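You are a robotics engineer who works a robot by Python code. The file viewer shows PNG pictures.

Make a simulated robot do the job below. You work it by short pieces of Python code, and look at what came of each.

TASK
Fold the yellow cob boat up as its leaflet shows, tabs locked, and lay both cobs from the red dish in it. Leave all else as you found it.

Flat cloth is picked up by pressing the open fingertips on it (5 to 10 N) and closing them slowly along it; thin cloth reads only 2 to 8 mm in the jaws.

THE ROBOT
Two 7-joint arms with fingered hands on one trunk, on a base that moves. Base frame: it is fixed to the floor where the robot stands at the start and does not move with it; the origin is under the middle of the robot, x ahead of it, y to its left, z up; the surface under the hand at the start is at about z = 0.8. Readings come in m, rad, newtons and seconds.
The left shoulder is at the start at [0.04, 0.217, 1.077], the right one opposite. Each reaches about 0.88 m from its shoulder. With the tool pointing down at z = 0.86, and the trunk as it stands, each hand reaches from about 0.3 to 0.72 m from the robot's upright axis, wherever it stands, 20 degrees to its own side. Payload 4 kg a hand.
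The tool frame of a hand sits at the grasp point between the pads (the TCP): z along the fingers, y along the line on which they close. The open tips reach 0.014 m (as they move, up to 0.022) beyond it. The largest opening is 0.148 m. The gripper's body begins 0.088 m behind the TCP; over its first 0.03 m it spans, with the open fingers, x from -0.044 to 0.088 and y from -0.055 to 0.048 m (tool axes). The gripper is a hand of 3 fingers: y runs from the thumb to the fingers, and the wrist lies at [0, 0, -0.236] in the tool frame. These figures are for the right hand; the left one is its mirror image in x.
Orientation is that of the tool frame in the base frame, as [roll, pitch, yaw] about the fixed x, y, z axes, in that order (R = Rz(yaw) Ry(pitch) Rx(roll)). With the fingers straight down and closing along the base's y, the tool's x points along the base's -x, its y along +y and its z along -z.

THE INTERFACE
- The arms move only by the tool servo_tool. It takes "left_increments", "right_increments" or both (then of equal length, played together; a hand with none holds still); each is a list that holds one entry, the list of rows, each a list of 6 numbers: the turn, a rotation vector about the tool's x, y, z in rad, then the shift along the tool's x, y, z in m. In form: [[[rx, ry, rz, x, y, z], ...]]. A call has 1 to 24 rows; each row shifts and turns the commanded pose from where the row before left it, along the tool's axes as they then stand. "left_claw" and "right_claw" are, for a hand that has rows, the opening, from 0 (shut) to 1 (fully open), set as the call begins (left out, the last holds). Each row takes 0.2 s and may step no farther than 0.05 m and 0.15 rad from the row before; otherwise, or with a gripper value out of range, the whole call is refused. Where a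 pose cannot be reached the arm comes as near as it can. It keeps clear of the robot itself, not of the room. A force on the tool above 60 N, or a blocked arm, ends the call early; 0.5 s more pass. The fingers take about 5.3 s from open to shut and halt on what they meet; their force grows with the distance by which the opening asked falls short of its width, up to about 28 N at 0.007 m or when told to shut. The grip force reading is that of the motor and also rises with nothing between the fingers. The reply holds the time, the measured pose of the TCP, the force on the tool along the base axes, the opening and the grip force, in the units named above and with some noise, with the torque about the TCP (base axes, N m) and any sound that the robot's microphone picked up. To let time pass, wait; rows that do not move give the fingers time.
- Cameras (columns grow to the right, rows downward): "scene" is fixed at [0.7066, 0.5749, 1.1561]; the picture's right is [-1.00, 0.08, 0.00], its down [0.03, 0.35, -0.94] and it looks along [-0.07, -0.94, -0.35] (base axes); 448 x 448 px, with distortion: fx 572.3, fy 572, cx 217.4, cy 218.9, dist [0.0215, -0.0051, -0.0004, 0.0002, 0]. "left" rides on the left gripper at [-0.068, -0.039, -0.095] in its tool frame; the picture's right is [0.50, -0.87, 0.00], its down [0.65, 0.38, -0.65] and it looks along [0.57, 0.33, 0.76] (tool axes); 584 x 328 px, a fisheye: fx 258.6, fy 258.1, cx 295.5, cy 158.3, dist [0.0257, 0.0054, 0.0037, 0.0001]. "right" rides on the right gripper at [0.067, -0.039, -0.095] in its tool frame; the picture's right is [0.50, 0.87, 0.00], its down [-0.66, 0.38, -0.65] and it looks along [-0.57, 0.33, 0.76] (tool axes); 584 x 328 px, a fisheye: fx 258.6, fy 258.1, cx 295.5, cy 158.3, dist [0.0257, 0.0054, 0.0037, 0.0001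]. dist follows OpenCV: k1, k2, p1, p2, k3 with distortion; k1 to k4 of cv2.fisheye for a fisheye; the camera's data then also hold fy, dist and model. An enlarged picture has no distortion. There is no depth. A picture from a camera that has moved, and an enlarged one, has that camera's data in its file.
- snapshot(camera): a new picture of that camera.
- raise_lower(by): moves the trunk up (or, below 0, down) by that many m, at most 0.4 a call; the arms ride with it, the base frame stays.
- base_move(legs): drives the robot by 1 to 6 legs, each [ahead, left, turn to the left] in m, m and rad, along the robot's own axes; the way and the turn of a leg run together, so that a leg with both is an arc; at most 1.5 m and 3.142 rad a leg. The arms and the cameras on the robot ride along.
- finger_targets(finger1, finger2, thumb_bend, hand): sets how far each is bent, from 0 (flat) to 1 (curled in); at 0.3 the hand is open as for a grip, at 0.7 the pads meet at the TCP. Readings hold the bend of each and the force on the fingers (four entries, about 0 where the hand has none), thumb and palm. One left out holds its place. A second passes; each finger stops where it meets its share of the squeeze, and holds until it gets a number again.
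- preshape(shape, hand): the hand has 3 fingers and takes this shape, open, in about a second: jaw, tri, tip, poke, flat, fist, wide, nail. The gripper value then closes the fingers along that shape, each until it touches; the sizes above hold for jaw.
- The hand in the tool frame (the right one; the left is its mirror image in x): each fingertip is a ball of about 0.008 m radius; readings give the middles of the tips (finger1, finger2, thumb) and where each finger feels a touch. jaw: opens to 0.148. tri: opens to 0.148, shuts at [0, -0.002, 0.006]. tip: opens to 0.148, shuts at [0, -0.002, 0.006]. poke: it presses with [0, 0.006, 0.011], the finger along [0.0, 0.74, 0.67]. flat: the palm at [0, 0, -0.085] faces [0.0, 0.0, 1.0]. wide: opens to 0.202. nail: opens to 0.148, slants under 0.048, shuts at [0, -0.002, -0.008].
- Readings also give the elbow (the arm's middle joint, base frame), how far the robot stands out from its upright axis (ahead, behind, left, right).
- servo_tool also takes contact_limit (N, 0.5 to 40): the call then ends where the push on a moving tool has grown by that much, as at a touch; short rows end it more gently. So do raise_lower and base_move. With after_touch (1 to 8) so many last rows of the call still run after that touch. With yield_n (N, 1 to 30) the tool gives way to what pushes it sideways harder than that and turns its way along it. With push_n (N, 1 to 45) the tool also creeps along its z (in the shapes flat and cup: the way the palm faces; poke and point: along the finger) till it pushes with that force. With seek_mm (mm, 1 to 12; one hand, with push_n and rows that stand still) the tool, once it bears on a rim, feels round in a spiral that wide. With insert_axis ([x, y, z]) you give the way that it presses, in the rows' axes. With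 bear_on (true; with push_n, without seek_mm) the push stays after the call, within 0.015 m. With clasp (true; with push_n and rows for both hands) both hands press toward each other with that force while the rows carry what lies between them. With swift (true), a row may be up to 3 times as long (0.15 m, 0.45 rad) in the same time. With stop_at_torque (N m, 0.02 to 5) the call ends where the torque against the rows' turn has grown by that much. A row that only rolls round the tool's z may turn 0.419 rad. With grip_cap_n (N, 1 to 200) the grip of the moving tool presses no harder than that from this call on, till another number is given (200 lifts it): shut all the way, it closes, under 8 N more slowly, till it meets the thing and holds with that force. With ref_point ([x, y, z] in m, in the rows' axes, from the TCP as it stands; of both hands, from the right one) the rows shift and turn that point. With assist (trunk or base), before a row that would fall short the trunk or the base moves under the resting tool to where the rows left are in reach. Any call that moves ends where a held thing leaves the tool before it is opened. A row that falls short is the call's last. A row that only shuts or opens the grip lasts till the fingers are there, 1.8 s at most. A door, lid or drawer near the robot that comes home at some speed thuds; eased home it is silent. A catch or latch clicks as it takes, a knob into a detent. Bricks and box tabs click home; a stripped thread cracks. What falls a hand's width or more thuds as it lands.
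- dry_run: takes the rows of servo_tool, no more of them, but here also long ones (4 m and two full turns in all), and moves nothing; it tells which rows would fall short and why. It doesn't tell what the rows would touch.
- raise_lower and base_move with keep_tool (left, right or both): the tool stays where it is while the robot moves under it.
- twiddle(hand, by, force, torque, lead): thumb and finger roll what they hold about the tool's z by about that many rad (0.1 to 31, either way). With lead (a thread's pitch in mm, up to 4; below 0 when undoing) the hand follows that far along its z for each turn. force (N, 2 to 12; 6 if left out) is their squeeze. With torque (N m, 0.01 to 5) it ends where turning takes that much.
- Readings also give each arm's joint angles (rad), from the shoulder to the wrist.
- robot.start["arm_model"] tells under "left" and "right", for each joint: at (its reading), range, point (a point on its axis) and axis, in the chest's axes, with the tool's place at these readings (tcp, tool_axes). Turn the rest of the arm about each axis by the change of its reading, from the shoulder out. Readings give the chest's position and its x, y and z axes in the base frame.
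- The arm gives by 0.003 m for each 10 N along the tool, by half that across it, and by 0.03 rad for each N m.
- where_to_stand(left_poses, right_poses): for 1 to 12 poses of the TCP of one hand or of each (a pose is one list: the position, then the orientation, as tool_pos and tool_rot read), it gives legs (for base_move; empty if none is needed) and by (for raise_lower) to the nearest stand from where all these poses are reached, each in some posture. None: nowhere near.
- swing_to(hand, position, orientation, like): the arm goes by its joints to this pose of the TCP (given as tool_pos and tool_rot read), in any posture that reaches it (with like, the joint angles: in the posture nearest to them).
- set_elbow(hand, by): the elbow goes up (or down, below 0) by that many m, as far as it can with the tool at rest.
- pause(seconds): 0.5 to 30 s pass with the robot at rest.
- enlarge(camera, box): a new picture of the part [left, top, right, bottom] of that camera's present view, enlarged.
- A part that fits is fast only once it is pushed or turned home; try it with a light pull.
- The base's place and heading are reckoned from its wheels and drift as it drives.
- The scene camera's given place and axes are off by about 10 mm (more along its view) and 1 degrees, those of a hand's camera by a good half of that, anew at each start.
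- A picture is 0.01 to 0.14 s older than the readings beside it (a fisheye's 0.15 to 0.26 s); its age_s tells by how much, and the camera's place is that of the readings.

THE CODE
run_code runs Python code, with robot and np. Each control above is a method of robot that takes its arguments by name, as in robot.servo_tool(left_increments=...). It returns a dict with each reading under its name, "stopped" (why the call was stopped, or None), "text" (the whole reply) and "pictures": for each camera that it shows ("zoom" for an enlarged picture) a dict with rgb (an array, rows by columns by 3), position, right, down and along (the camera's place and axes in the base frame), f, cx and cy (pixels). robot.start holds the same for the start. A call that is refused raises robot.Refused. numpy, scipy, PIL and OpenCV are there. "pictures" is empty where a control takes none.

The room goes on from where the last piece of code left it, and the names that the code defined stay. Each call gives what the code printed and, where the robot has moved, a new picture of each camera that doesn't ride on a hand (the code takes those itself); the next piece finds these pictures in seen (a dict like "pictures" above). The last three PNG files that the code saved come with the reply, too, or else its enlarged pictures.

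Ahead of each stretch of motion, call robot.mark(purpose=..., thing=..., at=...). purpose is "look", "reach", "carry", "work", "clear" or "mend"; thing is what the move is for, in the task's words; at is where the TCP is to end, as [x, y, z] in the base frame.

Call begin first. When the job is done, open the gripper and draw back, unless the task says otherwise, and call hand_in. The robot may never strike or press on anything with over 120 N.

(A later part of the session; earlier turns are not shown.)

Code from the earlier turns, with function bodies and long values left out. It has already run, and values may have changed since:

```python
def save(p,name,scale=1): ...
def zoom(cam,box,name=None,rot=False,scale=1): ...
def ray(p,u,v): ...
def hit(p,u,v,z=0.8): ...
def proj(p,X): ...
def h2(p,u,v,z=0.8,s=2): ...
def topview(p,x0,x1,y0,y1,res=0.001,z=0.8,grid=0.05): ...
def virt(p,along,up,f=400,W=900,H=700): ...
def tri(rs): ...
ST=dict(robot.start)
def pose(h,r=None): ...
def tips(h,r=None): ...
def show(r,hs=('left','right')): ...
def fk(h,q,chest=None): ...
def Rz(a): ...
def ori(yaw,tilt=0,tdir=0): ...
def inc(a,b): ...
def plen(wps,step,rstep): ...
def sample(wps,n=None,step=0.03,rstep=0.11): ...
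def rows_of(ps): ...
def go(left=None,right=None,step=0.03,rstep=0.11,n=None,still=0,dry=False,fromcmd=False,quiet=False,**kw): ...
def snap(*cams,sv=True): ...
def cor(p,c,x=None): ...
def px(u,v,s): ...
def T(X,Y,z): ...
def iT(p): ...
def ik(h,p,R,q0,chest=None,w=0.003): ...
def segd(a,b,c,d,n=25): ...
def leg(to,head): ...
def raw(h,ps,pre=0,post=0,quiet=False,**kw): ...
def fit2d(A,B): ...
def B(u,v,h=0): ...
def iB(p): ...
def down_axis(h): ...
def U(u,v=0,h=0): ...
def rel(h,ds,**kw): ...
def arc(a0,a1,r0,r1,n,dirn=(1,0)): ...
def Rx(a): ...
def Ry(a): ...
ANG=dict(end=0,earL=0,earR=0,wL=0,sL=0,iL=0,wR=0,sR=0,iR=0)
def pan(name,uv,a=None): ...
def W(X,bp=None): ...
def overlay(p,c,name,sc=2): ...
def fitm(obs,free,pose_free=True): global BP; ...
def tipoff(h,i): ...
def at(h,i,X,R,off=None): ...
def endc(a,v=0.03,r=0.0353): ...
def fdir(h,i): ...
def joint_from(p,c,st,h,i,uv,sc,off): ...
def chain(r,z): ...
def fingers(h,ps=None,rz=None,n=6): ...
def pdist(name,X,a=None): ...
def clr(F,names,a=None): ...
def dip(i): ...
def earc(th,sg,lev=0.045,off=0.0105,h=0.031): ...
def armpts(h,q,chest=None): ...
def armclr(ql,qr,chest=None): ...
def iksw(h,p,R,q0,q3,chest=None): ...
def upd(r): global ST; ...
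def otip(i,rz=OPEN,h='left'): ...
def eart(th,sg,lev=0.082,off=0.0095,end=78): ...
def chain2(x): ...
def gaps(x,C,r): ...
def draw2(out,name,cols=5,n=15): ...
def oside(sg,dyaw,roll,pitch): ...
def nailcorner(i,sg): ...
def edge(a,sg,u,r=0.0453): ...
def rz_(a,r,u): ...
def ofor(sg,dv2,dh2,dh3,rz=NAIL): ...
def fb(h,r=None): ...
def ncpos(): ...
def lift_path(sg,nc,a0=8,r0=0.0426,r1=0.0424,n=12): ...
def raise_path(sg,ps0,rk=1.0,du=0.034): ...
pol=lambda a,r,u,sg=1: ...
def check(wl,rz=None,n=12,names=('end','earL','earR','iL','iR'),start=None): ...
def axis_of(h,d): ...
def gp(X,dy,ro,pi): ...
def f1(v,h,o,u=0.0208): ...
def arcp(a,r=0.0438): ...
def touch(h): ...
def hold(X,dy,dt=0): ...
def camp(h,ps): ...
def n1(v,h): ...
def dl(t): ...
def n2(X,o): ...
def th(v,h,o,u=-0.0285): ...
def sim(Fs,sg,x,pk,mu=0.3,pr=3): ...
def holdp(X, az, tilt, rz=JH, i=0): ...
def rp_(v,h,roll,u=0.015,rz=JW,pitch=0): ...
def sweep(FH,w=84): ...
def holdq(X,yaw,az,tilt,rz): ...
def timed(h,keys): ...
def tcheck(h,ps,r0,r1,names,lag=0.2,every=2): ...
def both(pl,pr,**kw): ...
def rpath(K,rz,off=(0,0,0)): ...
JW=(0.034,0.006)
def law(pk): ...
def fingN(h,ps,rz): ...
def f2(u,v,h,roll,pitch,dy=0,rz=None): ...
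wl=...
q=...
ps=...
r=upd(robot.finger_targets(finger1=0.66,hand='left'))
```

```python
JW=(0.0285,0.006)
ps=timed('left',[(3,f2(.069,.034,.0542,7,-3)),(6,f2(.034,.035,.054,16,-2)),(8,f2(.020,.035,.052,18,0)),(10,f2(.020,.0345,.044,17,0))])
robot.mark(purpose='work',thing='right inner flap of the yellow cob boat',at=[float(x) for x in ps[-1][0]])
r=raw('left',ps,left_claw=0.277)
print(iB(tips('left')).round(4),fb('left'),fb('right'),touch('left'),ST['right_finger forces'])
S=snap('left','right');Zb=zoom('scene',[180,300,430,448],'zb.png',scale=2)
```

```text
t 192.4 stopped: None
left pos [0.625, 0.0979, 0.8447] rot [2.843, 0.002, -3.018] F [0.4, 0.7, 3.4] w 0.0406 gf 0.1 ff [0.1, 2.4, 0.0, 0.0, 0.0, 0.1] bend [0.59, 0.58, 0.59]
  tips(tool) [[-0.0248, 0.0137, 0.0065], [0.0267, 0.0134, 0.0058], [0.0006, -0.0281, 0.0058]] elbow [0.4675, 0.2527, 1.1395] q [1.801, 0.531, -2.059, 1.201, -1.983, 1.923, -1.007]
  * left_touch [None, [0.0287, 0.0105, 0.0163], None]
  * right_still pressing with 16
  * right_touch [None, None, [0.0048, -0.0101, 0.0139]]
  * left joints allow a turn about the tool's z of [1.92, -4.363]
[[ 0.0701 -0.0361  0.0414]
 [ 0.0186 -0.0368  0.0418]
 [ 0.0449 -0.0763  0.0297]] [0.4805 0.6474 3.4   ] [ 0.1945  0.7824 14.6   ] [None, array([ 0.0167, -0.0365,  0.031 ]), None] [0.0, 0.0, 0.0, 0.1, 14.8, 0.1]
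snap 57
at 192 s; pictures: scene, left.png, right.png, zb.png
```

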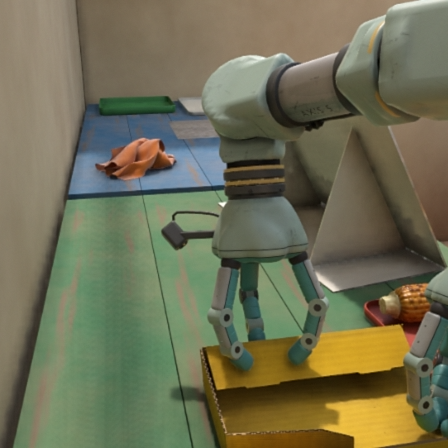

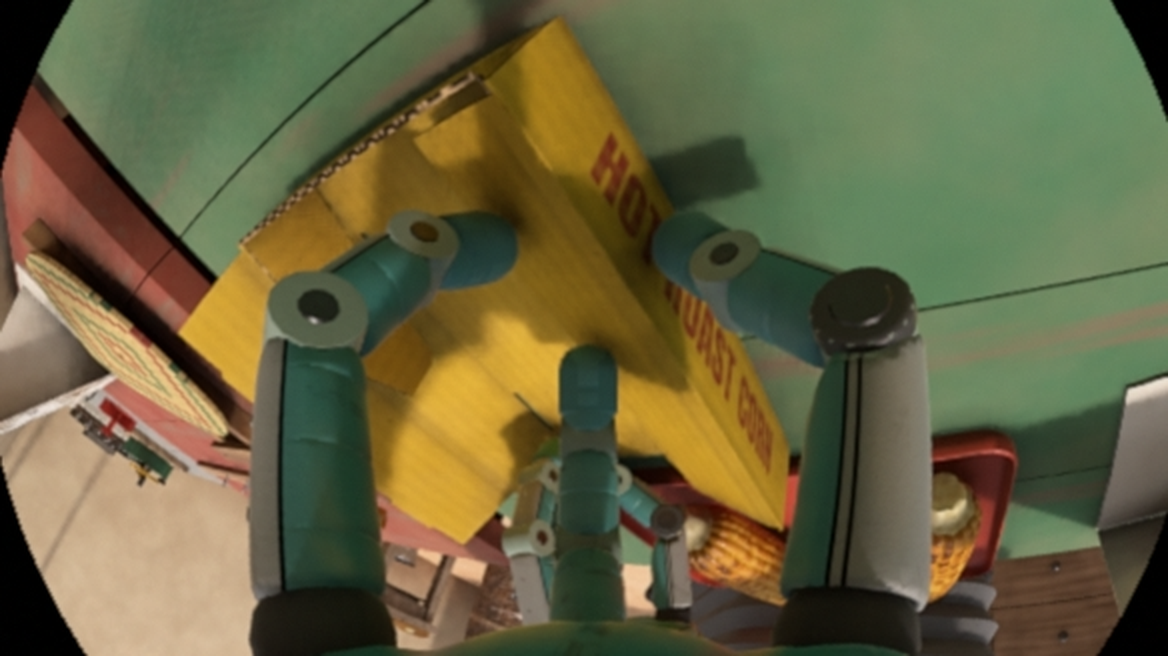

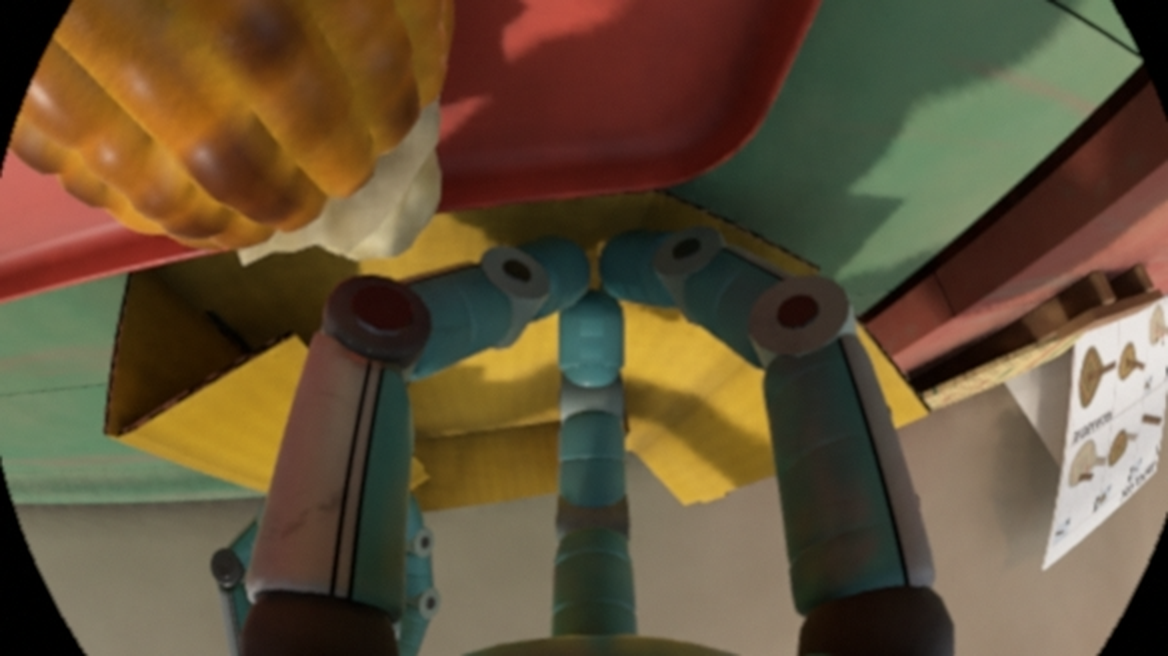

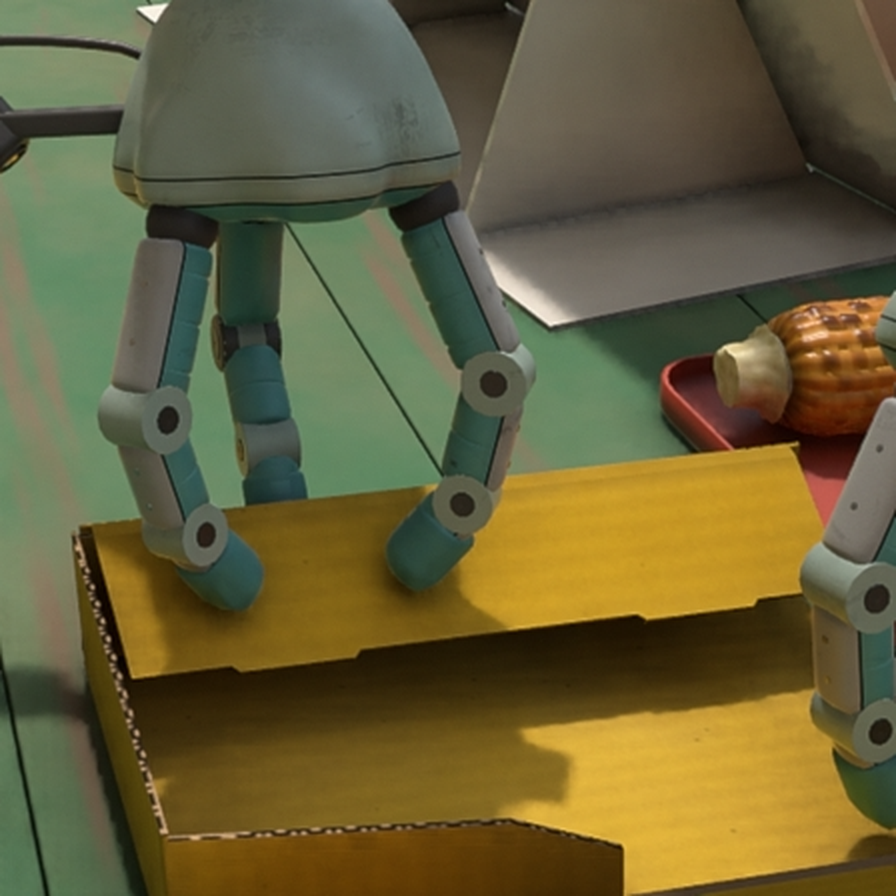

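```python
def tb(v,h,roll,r_,u=.045): return at('left',2,(u,-v,h),oside(-1,-60,roll,0),otip(2,(r_,.006)))
ps=[pose('left'),tb(.0762,.028,10,.0257),tb(.0762,.026,3,.0229),tb(.076,.024,-3,.0201),tb(.0755,.023,-6,.0173),tb(.0745,.022,-7,.0163)]
robot.mark(purpose='work',thing='right inner flap and its tabs',at=[float(x) for x in ps[-1][0]])
r=raw('left',ps,post=1,left_claw=0.07,grip_cap_n=16)
print(iB(tips('left')).round(4),fb('left'),fb('right'),touch('left'),ST['right_finger forces'])
S=snap('left','right');Zb=zoom('scene',[180,300,430,448],'zb.png',scale=2)
```

```text
t 193.7 stopped: None
left pos [0.6242, 0.0945, 0.8325] rot [-3.021, 0.005, -3.023] F [-2.3, 7.4, 14.9] w 0.0244 gf 16.4 ff [14.5, 14.5, 0.0, 0.0, 12.2, 0.0] bend [0.71, 0.71, 0.64]
  tips(tool) [[-0.0065, 0.0086, -0.0003], [0.0062, 0.0092, 0.001], [0.0008, -0.0168, 0.0041]] elbow [0.4593, 0.3527, 1.1018] q [1.689, 0.819, -1.799, 1.438, -1.901, 1.587, -0.853]
  * left_touch [[-0.0048, 0.0051, 0.0085], [0.0043, 0.0051, 0.0082], [0.0001, -0.0113, 0.0041]]
  * right_still pressing with 16
  * right_touch [None, None, [0.0051, -0.0096, 0.014]]
  * left joints allow a turn about the tool's z of [2.094, -4.363]
[[ 0.0507 -0.0459  0.0306]
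 [ 0.038  -0.0454  0.0292]
 [ 0.0434 -0.0716  0.0292]] [-1.4027  7.6212 14.9   ] [ 1.7396 -0.6114 16.3   ] [array([ 0.0491, -0.0504,  0.0223]), array([ 0.04  , -0.0504,  0.0225]), array([ 0.0441, -0.0662,  0.0286])] [0.0, 0.0, 0.0, 0.1, 15.6, 0.0]
snap 58
at 194 s; pictures: scene, left.png, right.png, zb.png
```

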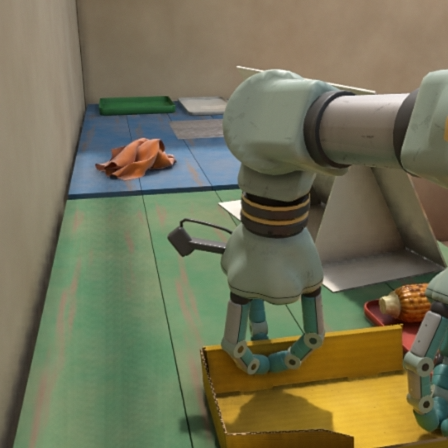

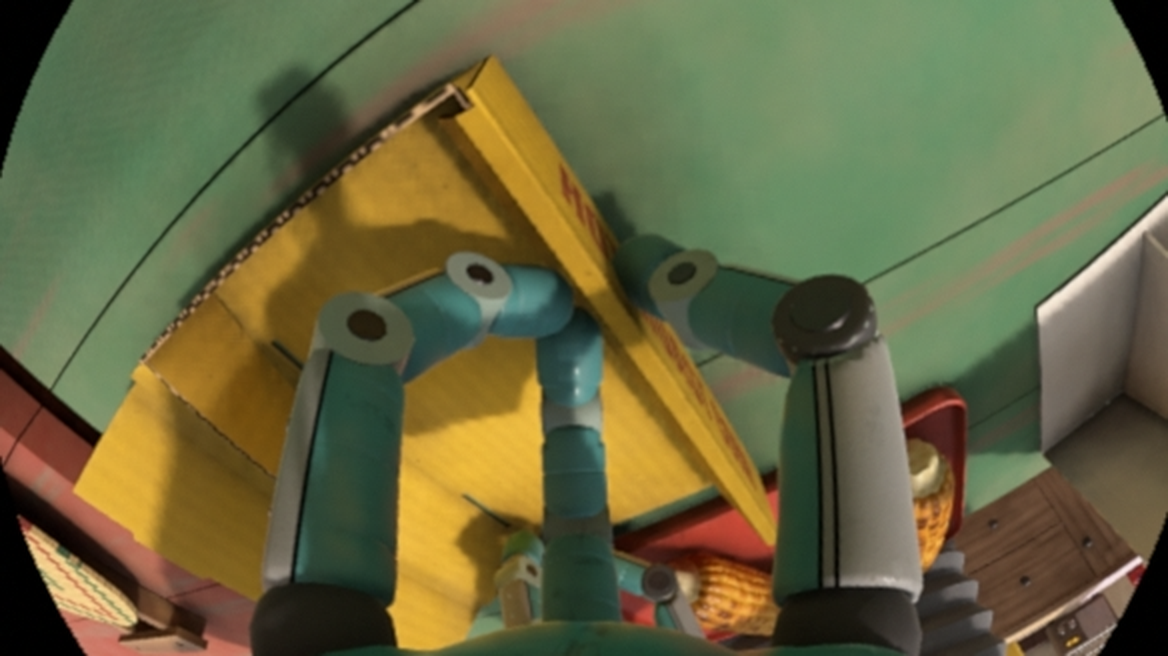

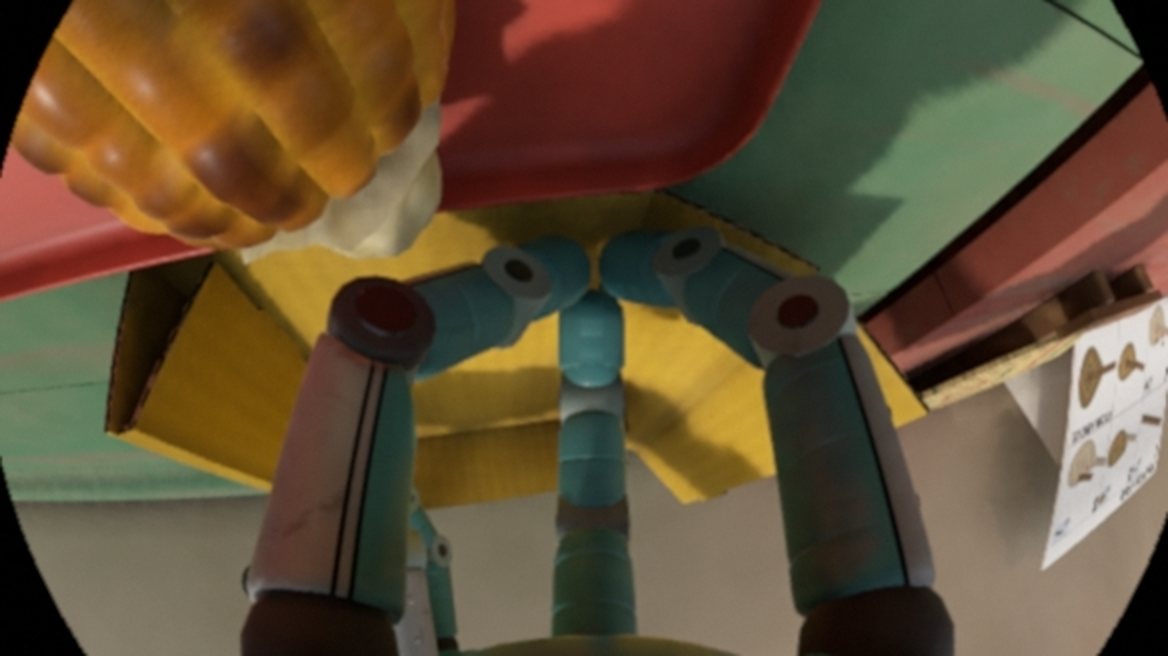

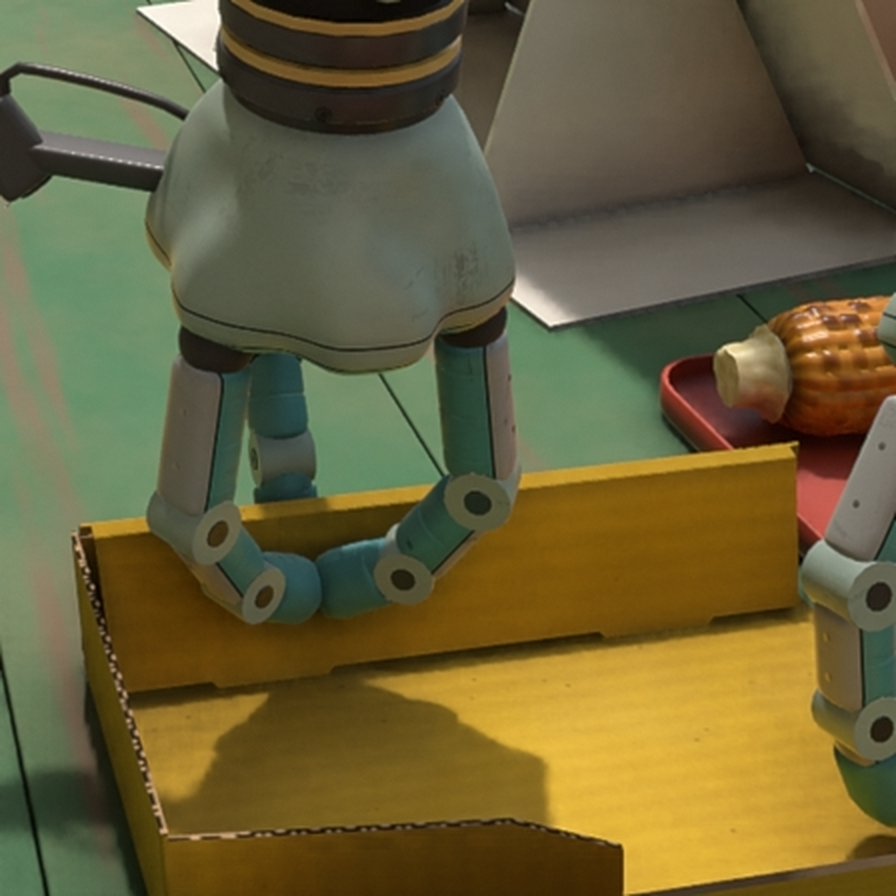

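```python
print(ST['text'])
Zc=zoom('right',[35,115,155,235],'zc.png',scale=1.5);Za=zoom('scene',[335,365,410,415],'za.png',scale=2);Zd=zoom('left',[205,20,265,80],'zd.png',scale=1.5)
```

```text
clock: 193.7
left_tool_pos: [0.6242, 0.0945, 0.8325]
left_tool_rot: [-3.021, 0.005, -3.023]
left_ft_force: [-2.3, 7.4, 14.9]
left_wrist_torque: [0.21, 0.01, -0.01]
left_grip_width: 0.0244
left_finger_force: 16.4
left_shape: jaw
left_bend: [0.71, 0.71, 0.64]
left_finger forces: [14.5, 14.5, 0.0, 0.0, 12.2, 0.0]
left_fingertips: [[-0.0065, 0.0086, -0.0003], [0.0062, 0.0092, 0.001], [0.0008, -0.0168, 0.0041]]
left_touch: [[-0.0048, 0.0051, 0.0085], [0.0043, 0.0051, 0.0082], [0.0001, -0.0113, 0.0041]]
left_joint angles: [1.689, 0.819, -1.799, 1.438, -1.901, 1.587, -0.853]
left_elbow: [0.4593, 0.3527, 1.1018]
right_tool_pos: [0.482, 0.1819, 0.8202]
right_tool_rot: [2.745, 0.273, 2.779]
right_ft_force: [1.8, -0.4, 16.3]
right_still pressing with: 16
right_wrist_torque: [-0.05, -0.04, -0.01]
right_grip_width: 0.005
right_finger_force: 0.1
right_shape: jaw
right_bend: [0.68, 0.69, 0.69]
right_finger forces: [0.0, 0.0, 0.0, 0.1, 15.6, 0.0]
right_fingertips: [[0.0097, 0.0042, 0.006], [-0.009, 0.0053, 0.0057], [0.0, -0.0087, 0.0049]]
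right_touch: [-, -, [0.0051, -0.0096, 0.014]]
right_joint angles: [1.34, -0.375, -1.477, 1.342, -2.541, 1.538, 2.672]
right_elbow: [0.2714, -0.1327, 1.004]
left joints allow a turn about the tool's z of: [2.094, -4.363]
trunk travel left (down, up): [-0.246, 0.26]
robot x, y, heading: [-0.0281, 0.0713, -0.472]
stands out: [0.672, 0.276, 0.538, 0.286]
chest position: [-0.0251, 0.0771, 1.0755]
chest axes: [[0.892, -0.452, -0.001], [0.452, 0.892, -0.0017], [0.0017, 0.001, 1.0]]
at 194 s; pictures: zc.png, za.png, zd.png
```

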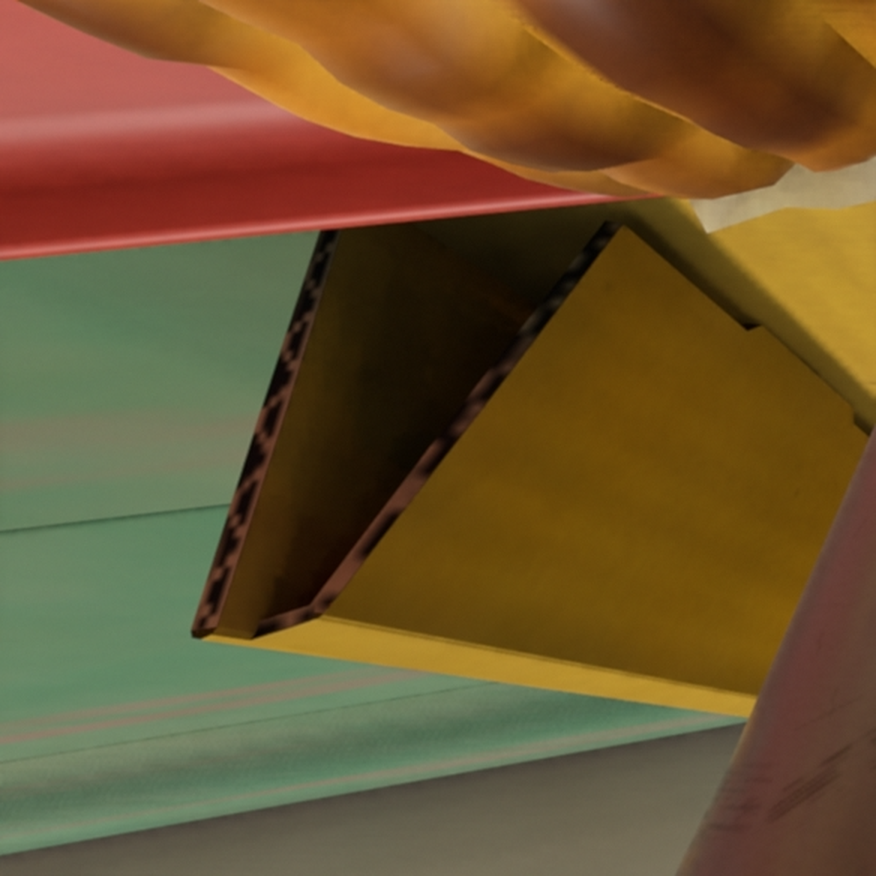

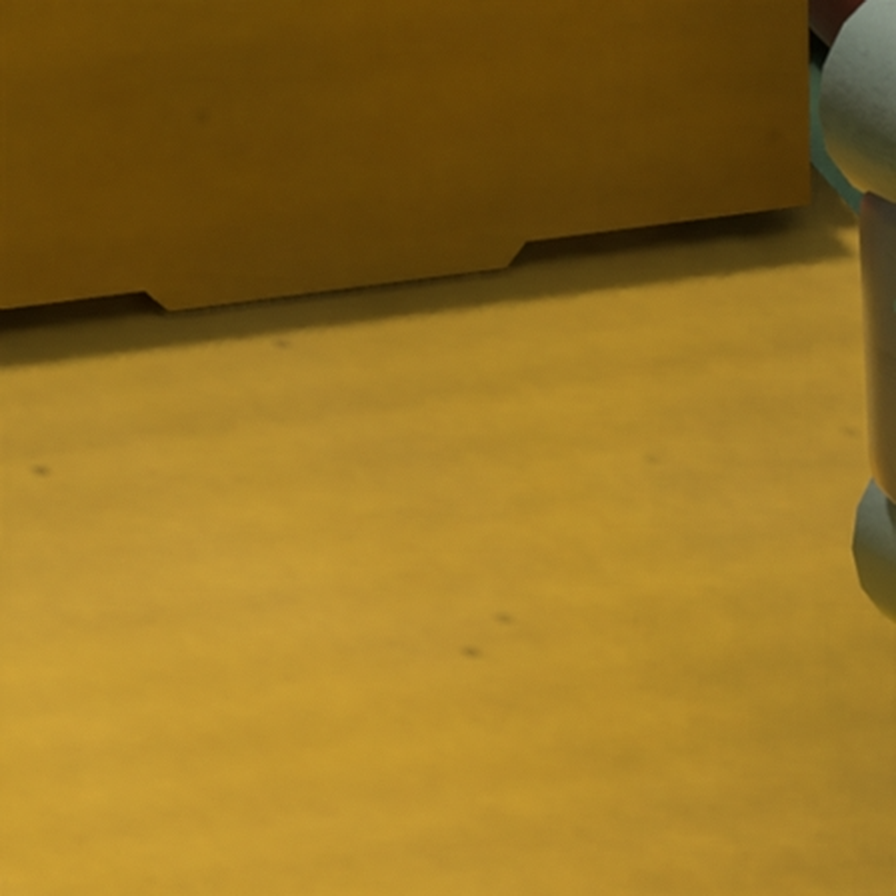

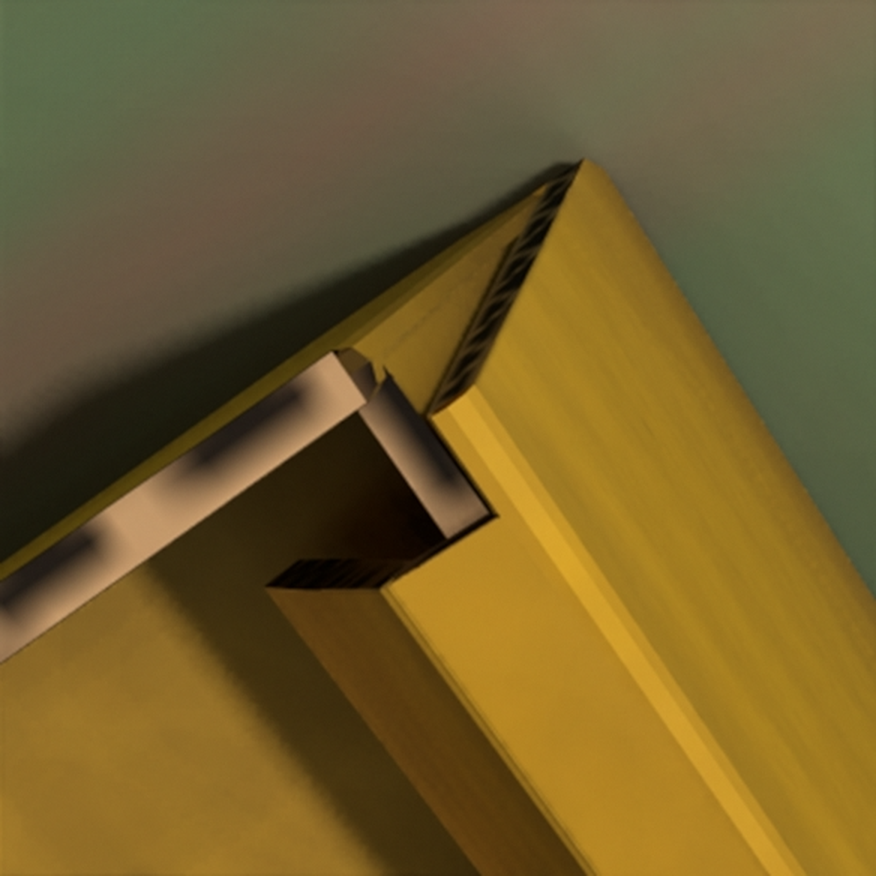

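```python
r=rel('left',[(0,.001,.003),(0,.001,.003),(0,0,.002)],post=1,left_claw=0.0,grip_cap_n=22)
print(iB(tips('left')).round(4),fb('left'),fb('right'),touch('left'),ST['right_finger forces'])
Zc=zoom('right',[35,115,155,235],'zc.png',scale=1.5);Zb=zoom('scene',[180,300,430,448],'zb.png',scale=2)
```

```text
t 195.1 stopped: None
left pos [0.6238, 0.0946, 0.8339] rot [-3.02, -0.001, -3.022] F [0.4, -1.0, -0.4] w 0.0222 gf 21.9 ff [17.3, 17.0, 0.0, 0.1, 18.9, 0.1] bend [0.71, 0.71, 0.64]
  tips(tool) [[-0.006, 0.0087, 0.001], [0.0045, 0.0079, -0.0001], [0.0003, -0.016, 0.0053]] elbow [0.4582, 0.3527, 1.1052] q [1.695, 0.827, -1.798, 1.449, -1.897, 1.588, -0.855]
  * left_touch [[-0.0026, 0.0052, 0.0051], [0.0015, 0.0067, 0.0044], [-0.0001, -0.0112, 0.0038]]
  * right_still pressing with 16
  * right_touch [None, None, [0.0041, -0.0101, 0.0123]]
  * left joints allow a turn about the tool's z of [2.094, -4.363]
[[ 0.0498 -0.0458  0.0306]
 [ 0.0393 -0.0465  0.0318]
 [ 0.0435 -0.0708  0.0294]] [ 0.2781 -1.0405 -0.4   ] [ 0.0793  1.5012 14.7   ] [array([ 0.0464, -0.0498,  0.027 ]), array([ 0.0423, -0.0482,  0.0275]), array([ 0.0439, -0.0659,  0.0303])] [0.0, 0.1, 0.0, 0.0, 15.3, 0.1]
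at 195 s; pictures: scene, zc.png, zb.png
```

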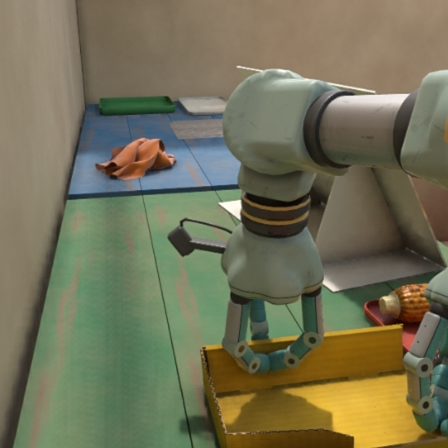

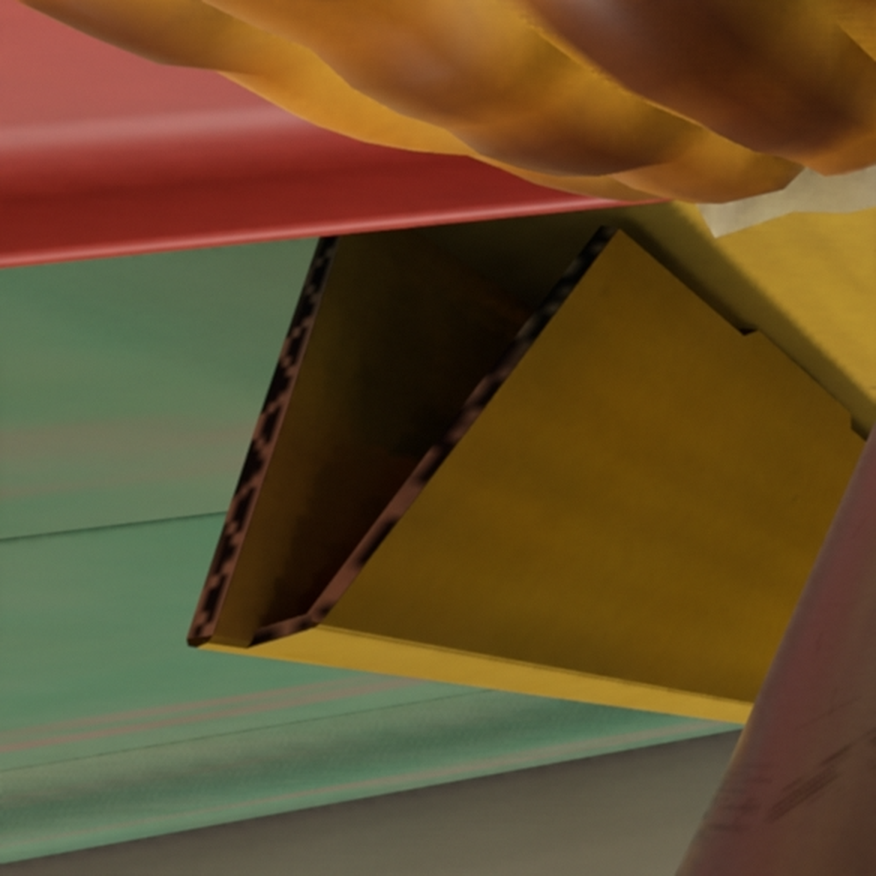

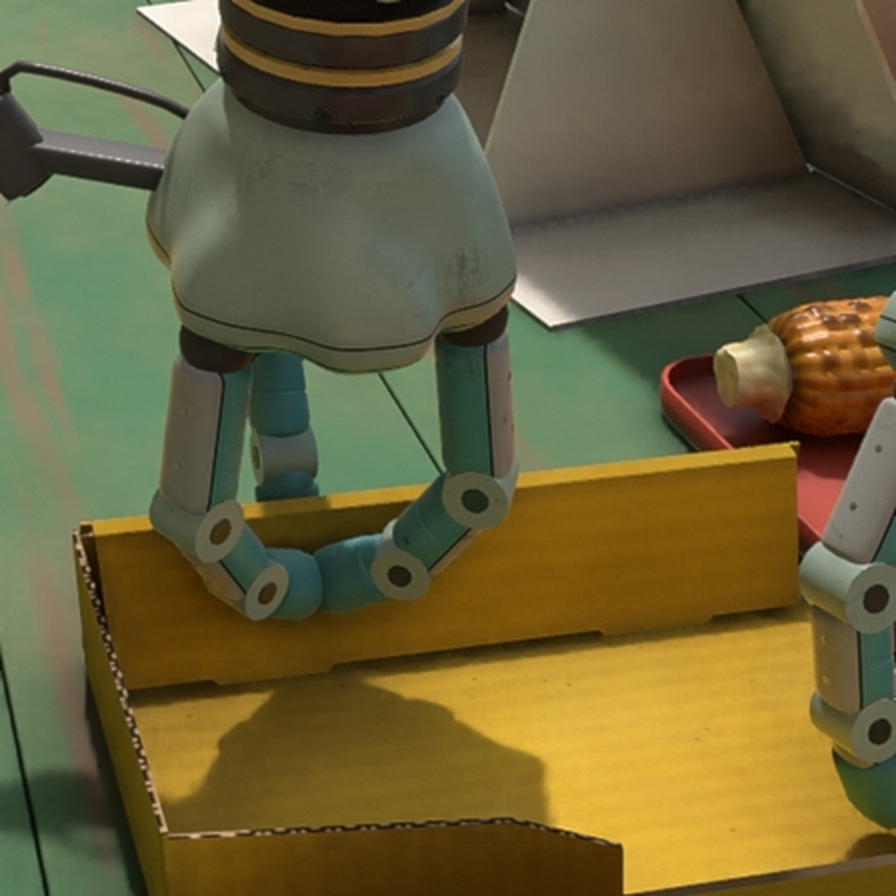

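```python
ps=[pose('left'),tb(.0765,.027,-8,.018,.05),tb(.0765,.025,-10,.0205,.05),tb(.076,.023,-12,.023,.05),tb(.0755,.0215,-14,.0245,.05)]
print(fingers('left',ps[-1],(.0245,.006))[:,18])
r=raw('left',ps,pre=1,left_claw=0.22)
print(iB(tips('left')).round(4),fb('left'),fb('right'),touch('left'),ST['right_finger forces'])
Zb=zoom('scene',[180,300,430,448],'zb.png',scale=2)
```

```text
[[ 0.0712 -0.0398  0.0126]
 [ 0.0288 -0.0398  0.0126]
 [ 0.05   -0.0755  0.0215]]
t 197.3 stopped: None
left pos [0.6303, 0.0996, 0.8246] rot [-2.893, 0.002, -3.025] F [-1.7, 3.0, 2.5] w 0.0323 gf 0.1 ff [1.8, 2.4, 0.0, 0.0, 0.0, 0.0] bend [0.61, 0.61, 0.62]
  tips(tool) [[-0.0213, 0.0125, 0.0069], [0.0221, 0.0118, 0.0051], [0.0004, -0.0231, 0.0052]] elbow [0.4498, 0.3778, 1.0841] q [1.627, 0.901, -1.726, 1.473, -1.848, 1.466, -0.864]
  * left_touch [[-0.0226, 0.0075, 0.0147], [0.0229, 0.0067, 0.0152], None]
  * right_still pressing with 16
  * right_touch [None, None, [0.0049, -0.0101, 0.0143]]
  * left joints allow a turn about the tool's z of [2.094, -4.014]
[[ 0.0722 -0.0398  0.0137]
 [ 0.0288 -0.0399  0.0155]
 [ 0.0504 -0.0738  0.024 ]] [-1.3308  3.181   2.5   ] [ 0.3057  0.8698 16.4   ] [array([ 0.0735, -0.0465,  0.0074]), array([ 0.028 , -0.0473,  0.007 ]), None] [0.0, 0.0, 0.1, 0.0, 16.6, 0.0]
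at 197 s; pictures: scene, zb.png
```

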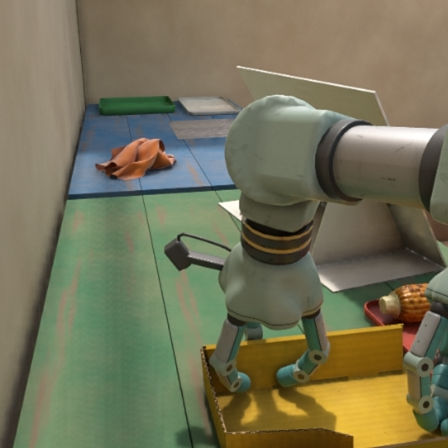

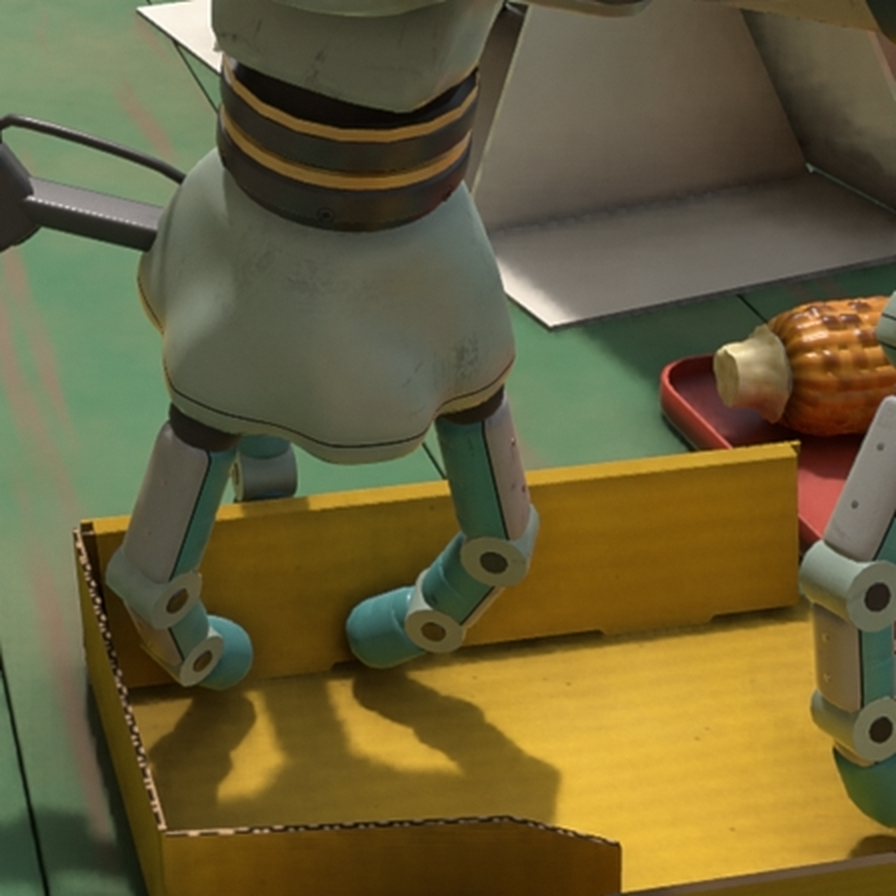

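```python
r=rel('left',[(0,-.0025,0),(0,-.002,0),(0,-.001,0)],post=2,left_claw=0.0,grip_cap_n=200)
print(iB(tips('left')).round(4),fb('left'),fb('right'),touch('left'),ST['right_finger forces'])
Zc=zoom('right',[35,115,155,235],'zc.png',scale=1.5);Zb=zoom('scene',[180,300,430,448],'zb.png',scale=2)
```

```text
t 198.9 stopped: None
left pos [0.6296, 0.0933, 0.8249] rot [-2.895, 0.004, -3.023] F [-1.8, 5.3, 3.2] w 0.013 gf 9.6 ff [4.6, 4.5, 0.0, 0.0, 3.2, 0.0] bend [0.67, 0.67, 0.62]
  tips(tool) [[-0.0091, 0.0082, 0.0082], [0.0086, 0.0084, 0.0082], [-0.0005, -0.0248, 0.0075]] elbow [0.4534, 0.3737, 1.085] q [1.625, 0.888, -1.724, 1.463, -1.85, 1.466, -0.859]
  * left_mean force [-1.72, 4.78, 3.49]
  * left_touch [[-0.0106, 0.0041, 0.0177], [0.0104, 0.0049, 0.0168], [0.0003, -0.0186, 0.0047]]
  * right_mean force [0.37, -0.84, 17.36]
  * right_still pressing with 16
  * right_touch [None, None, [0.0048, -0.0099, 0.0135]]
  * left joints allow a turn about the tool's z of [2.094, -4.363]
[[ 0.0586 -0.0504  0.0138]
 [ 0.0409 -0.0501  0.0137]
 [ 0.0499 -0.0822  0.0225]] [-1.1387  4.9508  3.49  ] [ 0.2674 -0.8781 17.36  ] [array([ 0.0601, -0.0566,  0.0056]), array([ 0.0391, -0.0556,  0.0062]), array([ 0.0491, -0.0755,  0.0237])] [0.1, 0.0, 0.0, 0.0, 17.0, 0.0]
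at 199 s; pictures: scene, zc.png, zb.png
```

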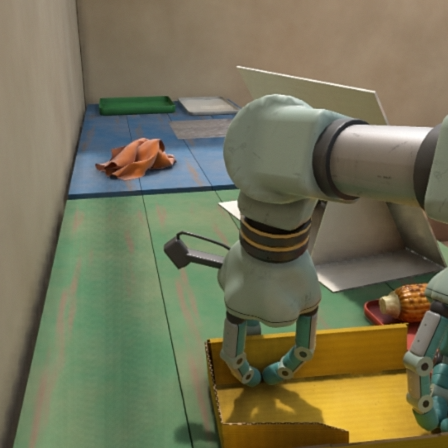

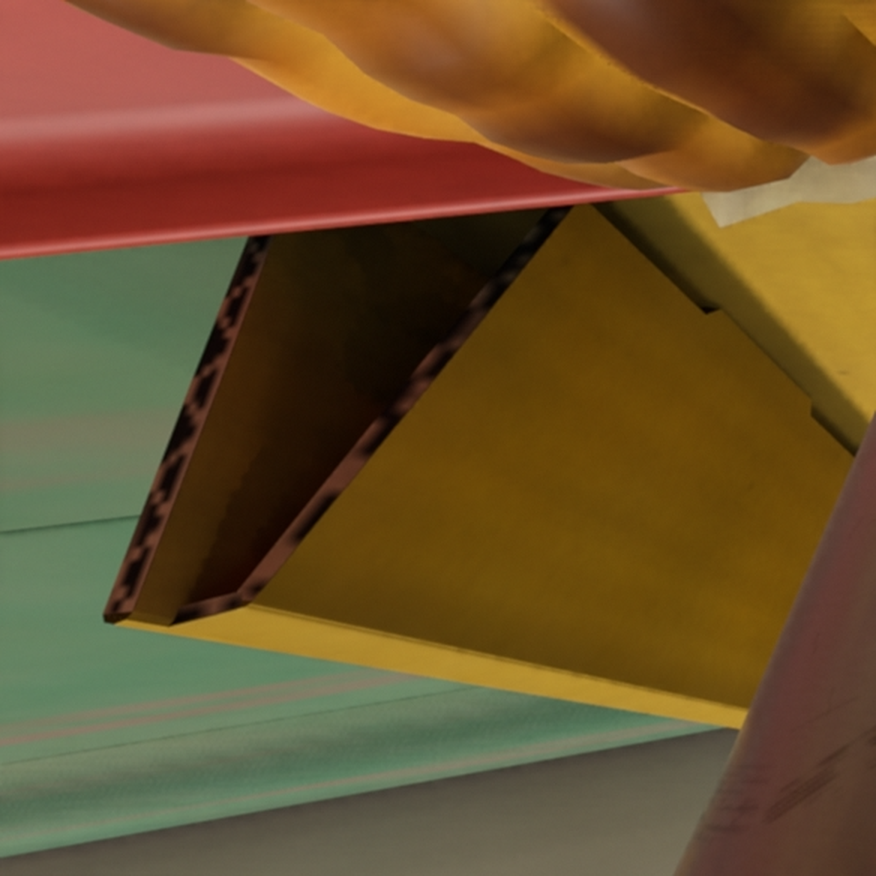

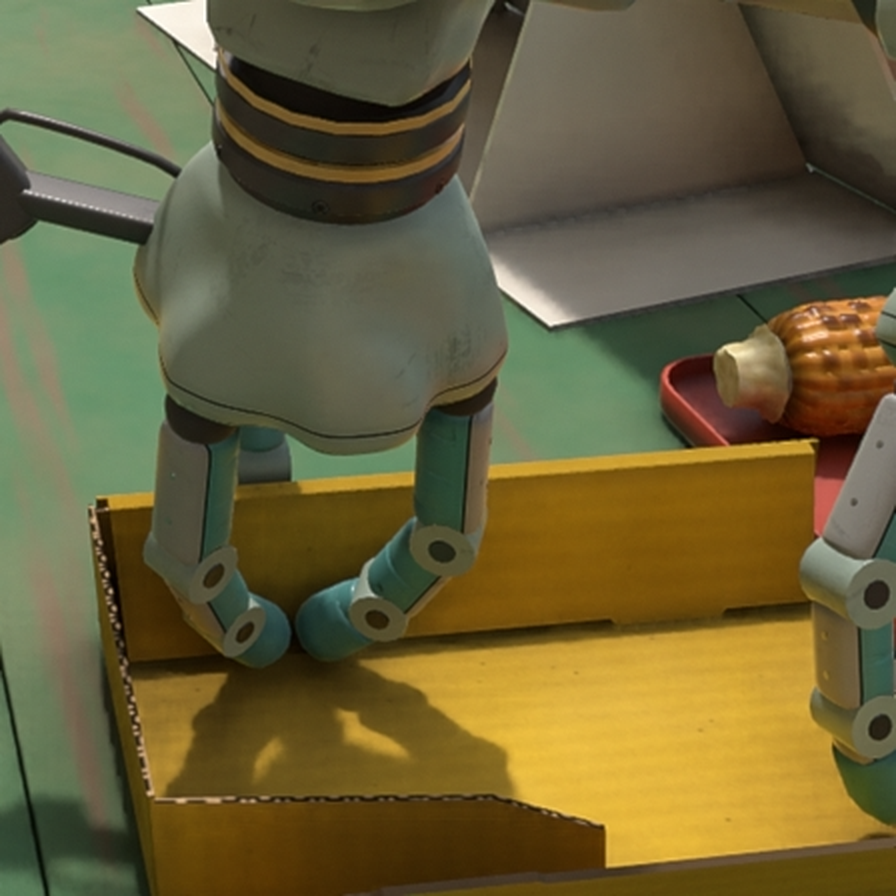

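```python
r=upd(robot.pause(seconds=0.8));print(r['text'])
print(iB(tips('left')).round(4),fb('left'),fb('right'),touch('left'))
S=snap('scene','left','right')
```

```text
clock: 199.7
left_tool_pos: [0.6317, 0.092, 0.8238]
left_tool_rot: [-2.901, 0.004, -3.022]
left_ft_force: [2.2, -1.7, 0.1]
left_mean force: [0.07, 0.82, 1.52]
left_wrist_torque: [0.24, -0.01, 0.04]
left_grip_width: 0.013
left_finger_force: 27.9
left_shape: jaw
left_bend: [0.72, 0.72, 0.63]
left_finger forces: [0.0, 0.0, 0.0, 0.0, 24.5, 0.1]
left_fingertips: [[-0.0049, 0.0003, 0.0051], [0.0048, 0.0015, 0.0046], [0.0005, -0.0177, 0.0038]]
left_touch: [-, -, [-0.0004, -0.0133, 0.0024]]
left_joint angles: [1.623, 0.885, -1.726, 1.463, -1.854, 1.464, -0.855]
left_elbow: [0.4531, 0.3728, 1.0866]
right_tool_pos: [0.4808, 0.1786, 0.8194]
right_tool_rot: [2.745, 0.27, 2.779]
right_ft_force: [-0.8, 0.2, 17.1]
right_mean force: [-0.53, -0.17, 16.33]
right_still pressing with: 16
right_wrist_torque: [-0.04, 0.04, -0.01]
right_grip_width: 0.0057
right_finger_force: 0.1
right_shape: jaw
right_bend: [0.68, 0.69, 0.68]
right_finger forces: [0.0, 0.0, 0.0, 0.0, 16.6, 0.0]
right_fingertips: [[0.0097, 0.0042, 0.006], [-0.009, 0.0053, 0.0057], [-0.0005, -0.0095, 0.0049]]
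right_touch: [-, -, [0.0052, -0.0098, 0.0143]]
right_joint angles: [1.342, -0.375, -1.477, 1.347, -2.541, 1.541, 2.676]
right_elbow: [0.2695, -0.1367, 1.0048]
trunk travel left (down, up): [-0.246, 0.26]
robot x, y, heading: [-0.0281, 0.0711, -0.472]
stands out: [0.671, 0.276, 0.552, 0.286]
chest position: [-0.021, 0.0769, 1.075]
chest axes: [[0.8916, -0.4527, -0.0034], [0.4527, 0.8916, -0.0015], [0.0037, -0.0002, 1.0]]
[[ 0.0563 -0.0588  0.0176]
 [ 0.0466 -0.0575  0.0178]
 [ 0.0509 -0.0759  0.0231]] [0.1671 0.8058 1.52  ] [-0.5465 -0.1057 16.33  ] [None, None, array([ 0.0518, -0.0713,  0.0234])]
snap 59
at 200 s; pictures: scene, scene.png, left.png, right.png
```

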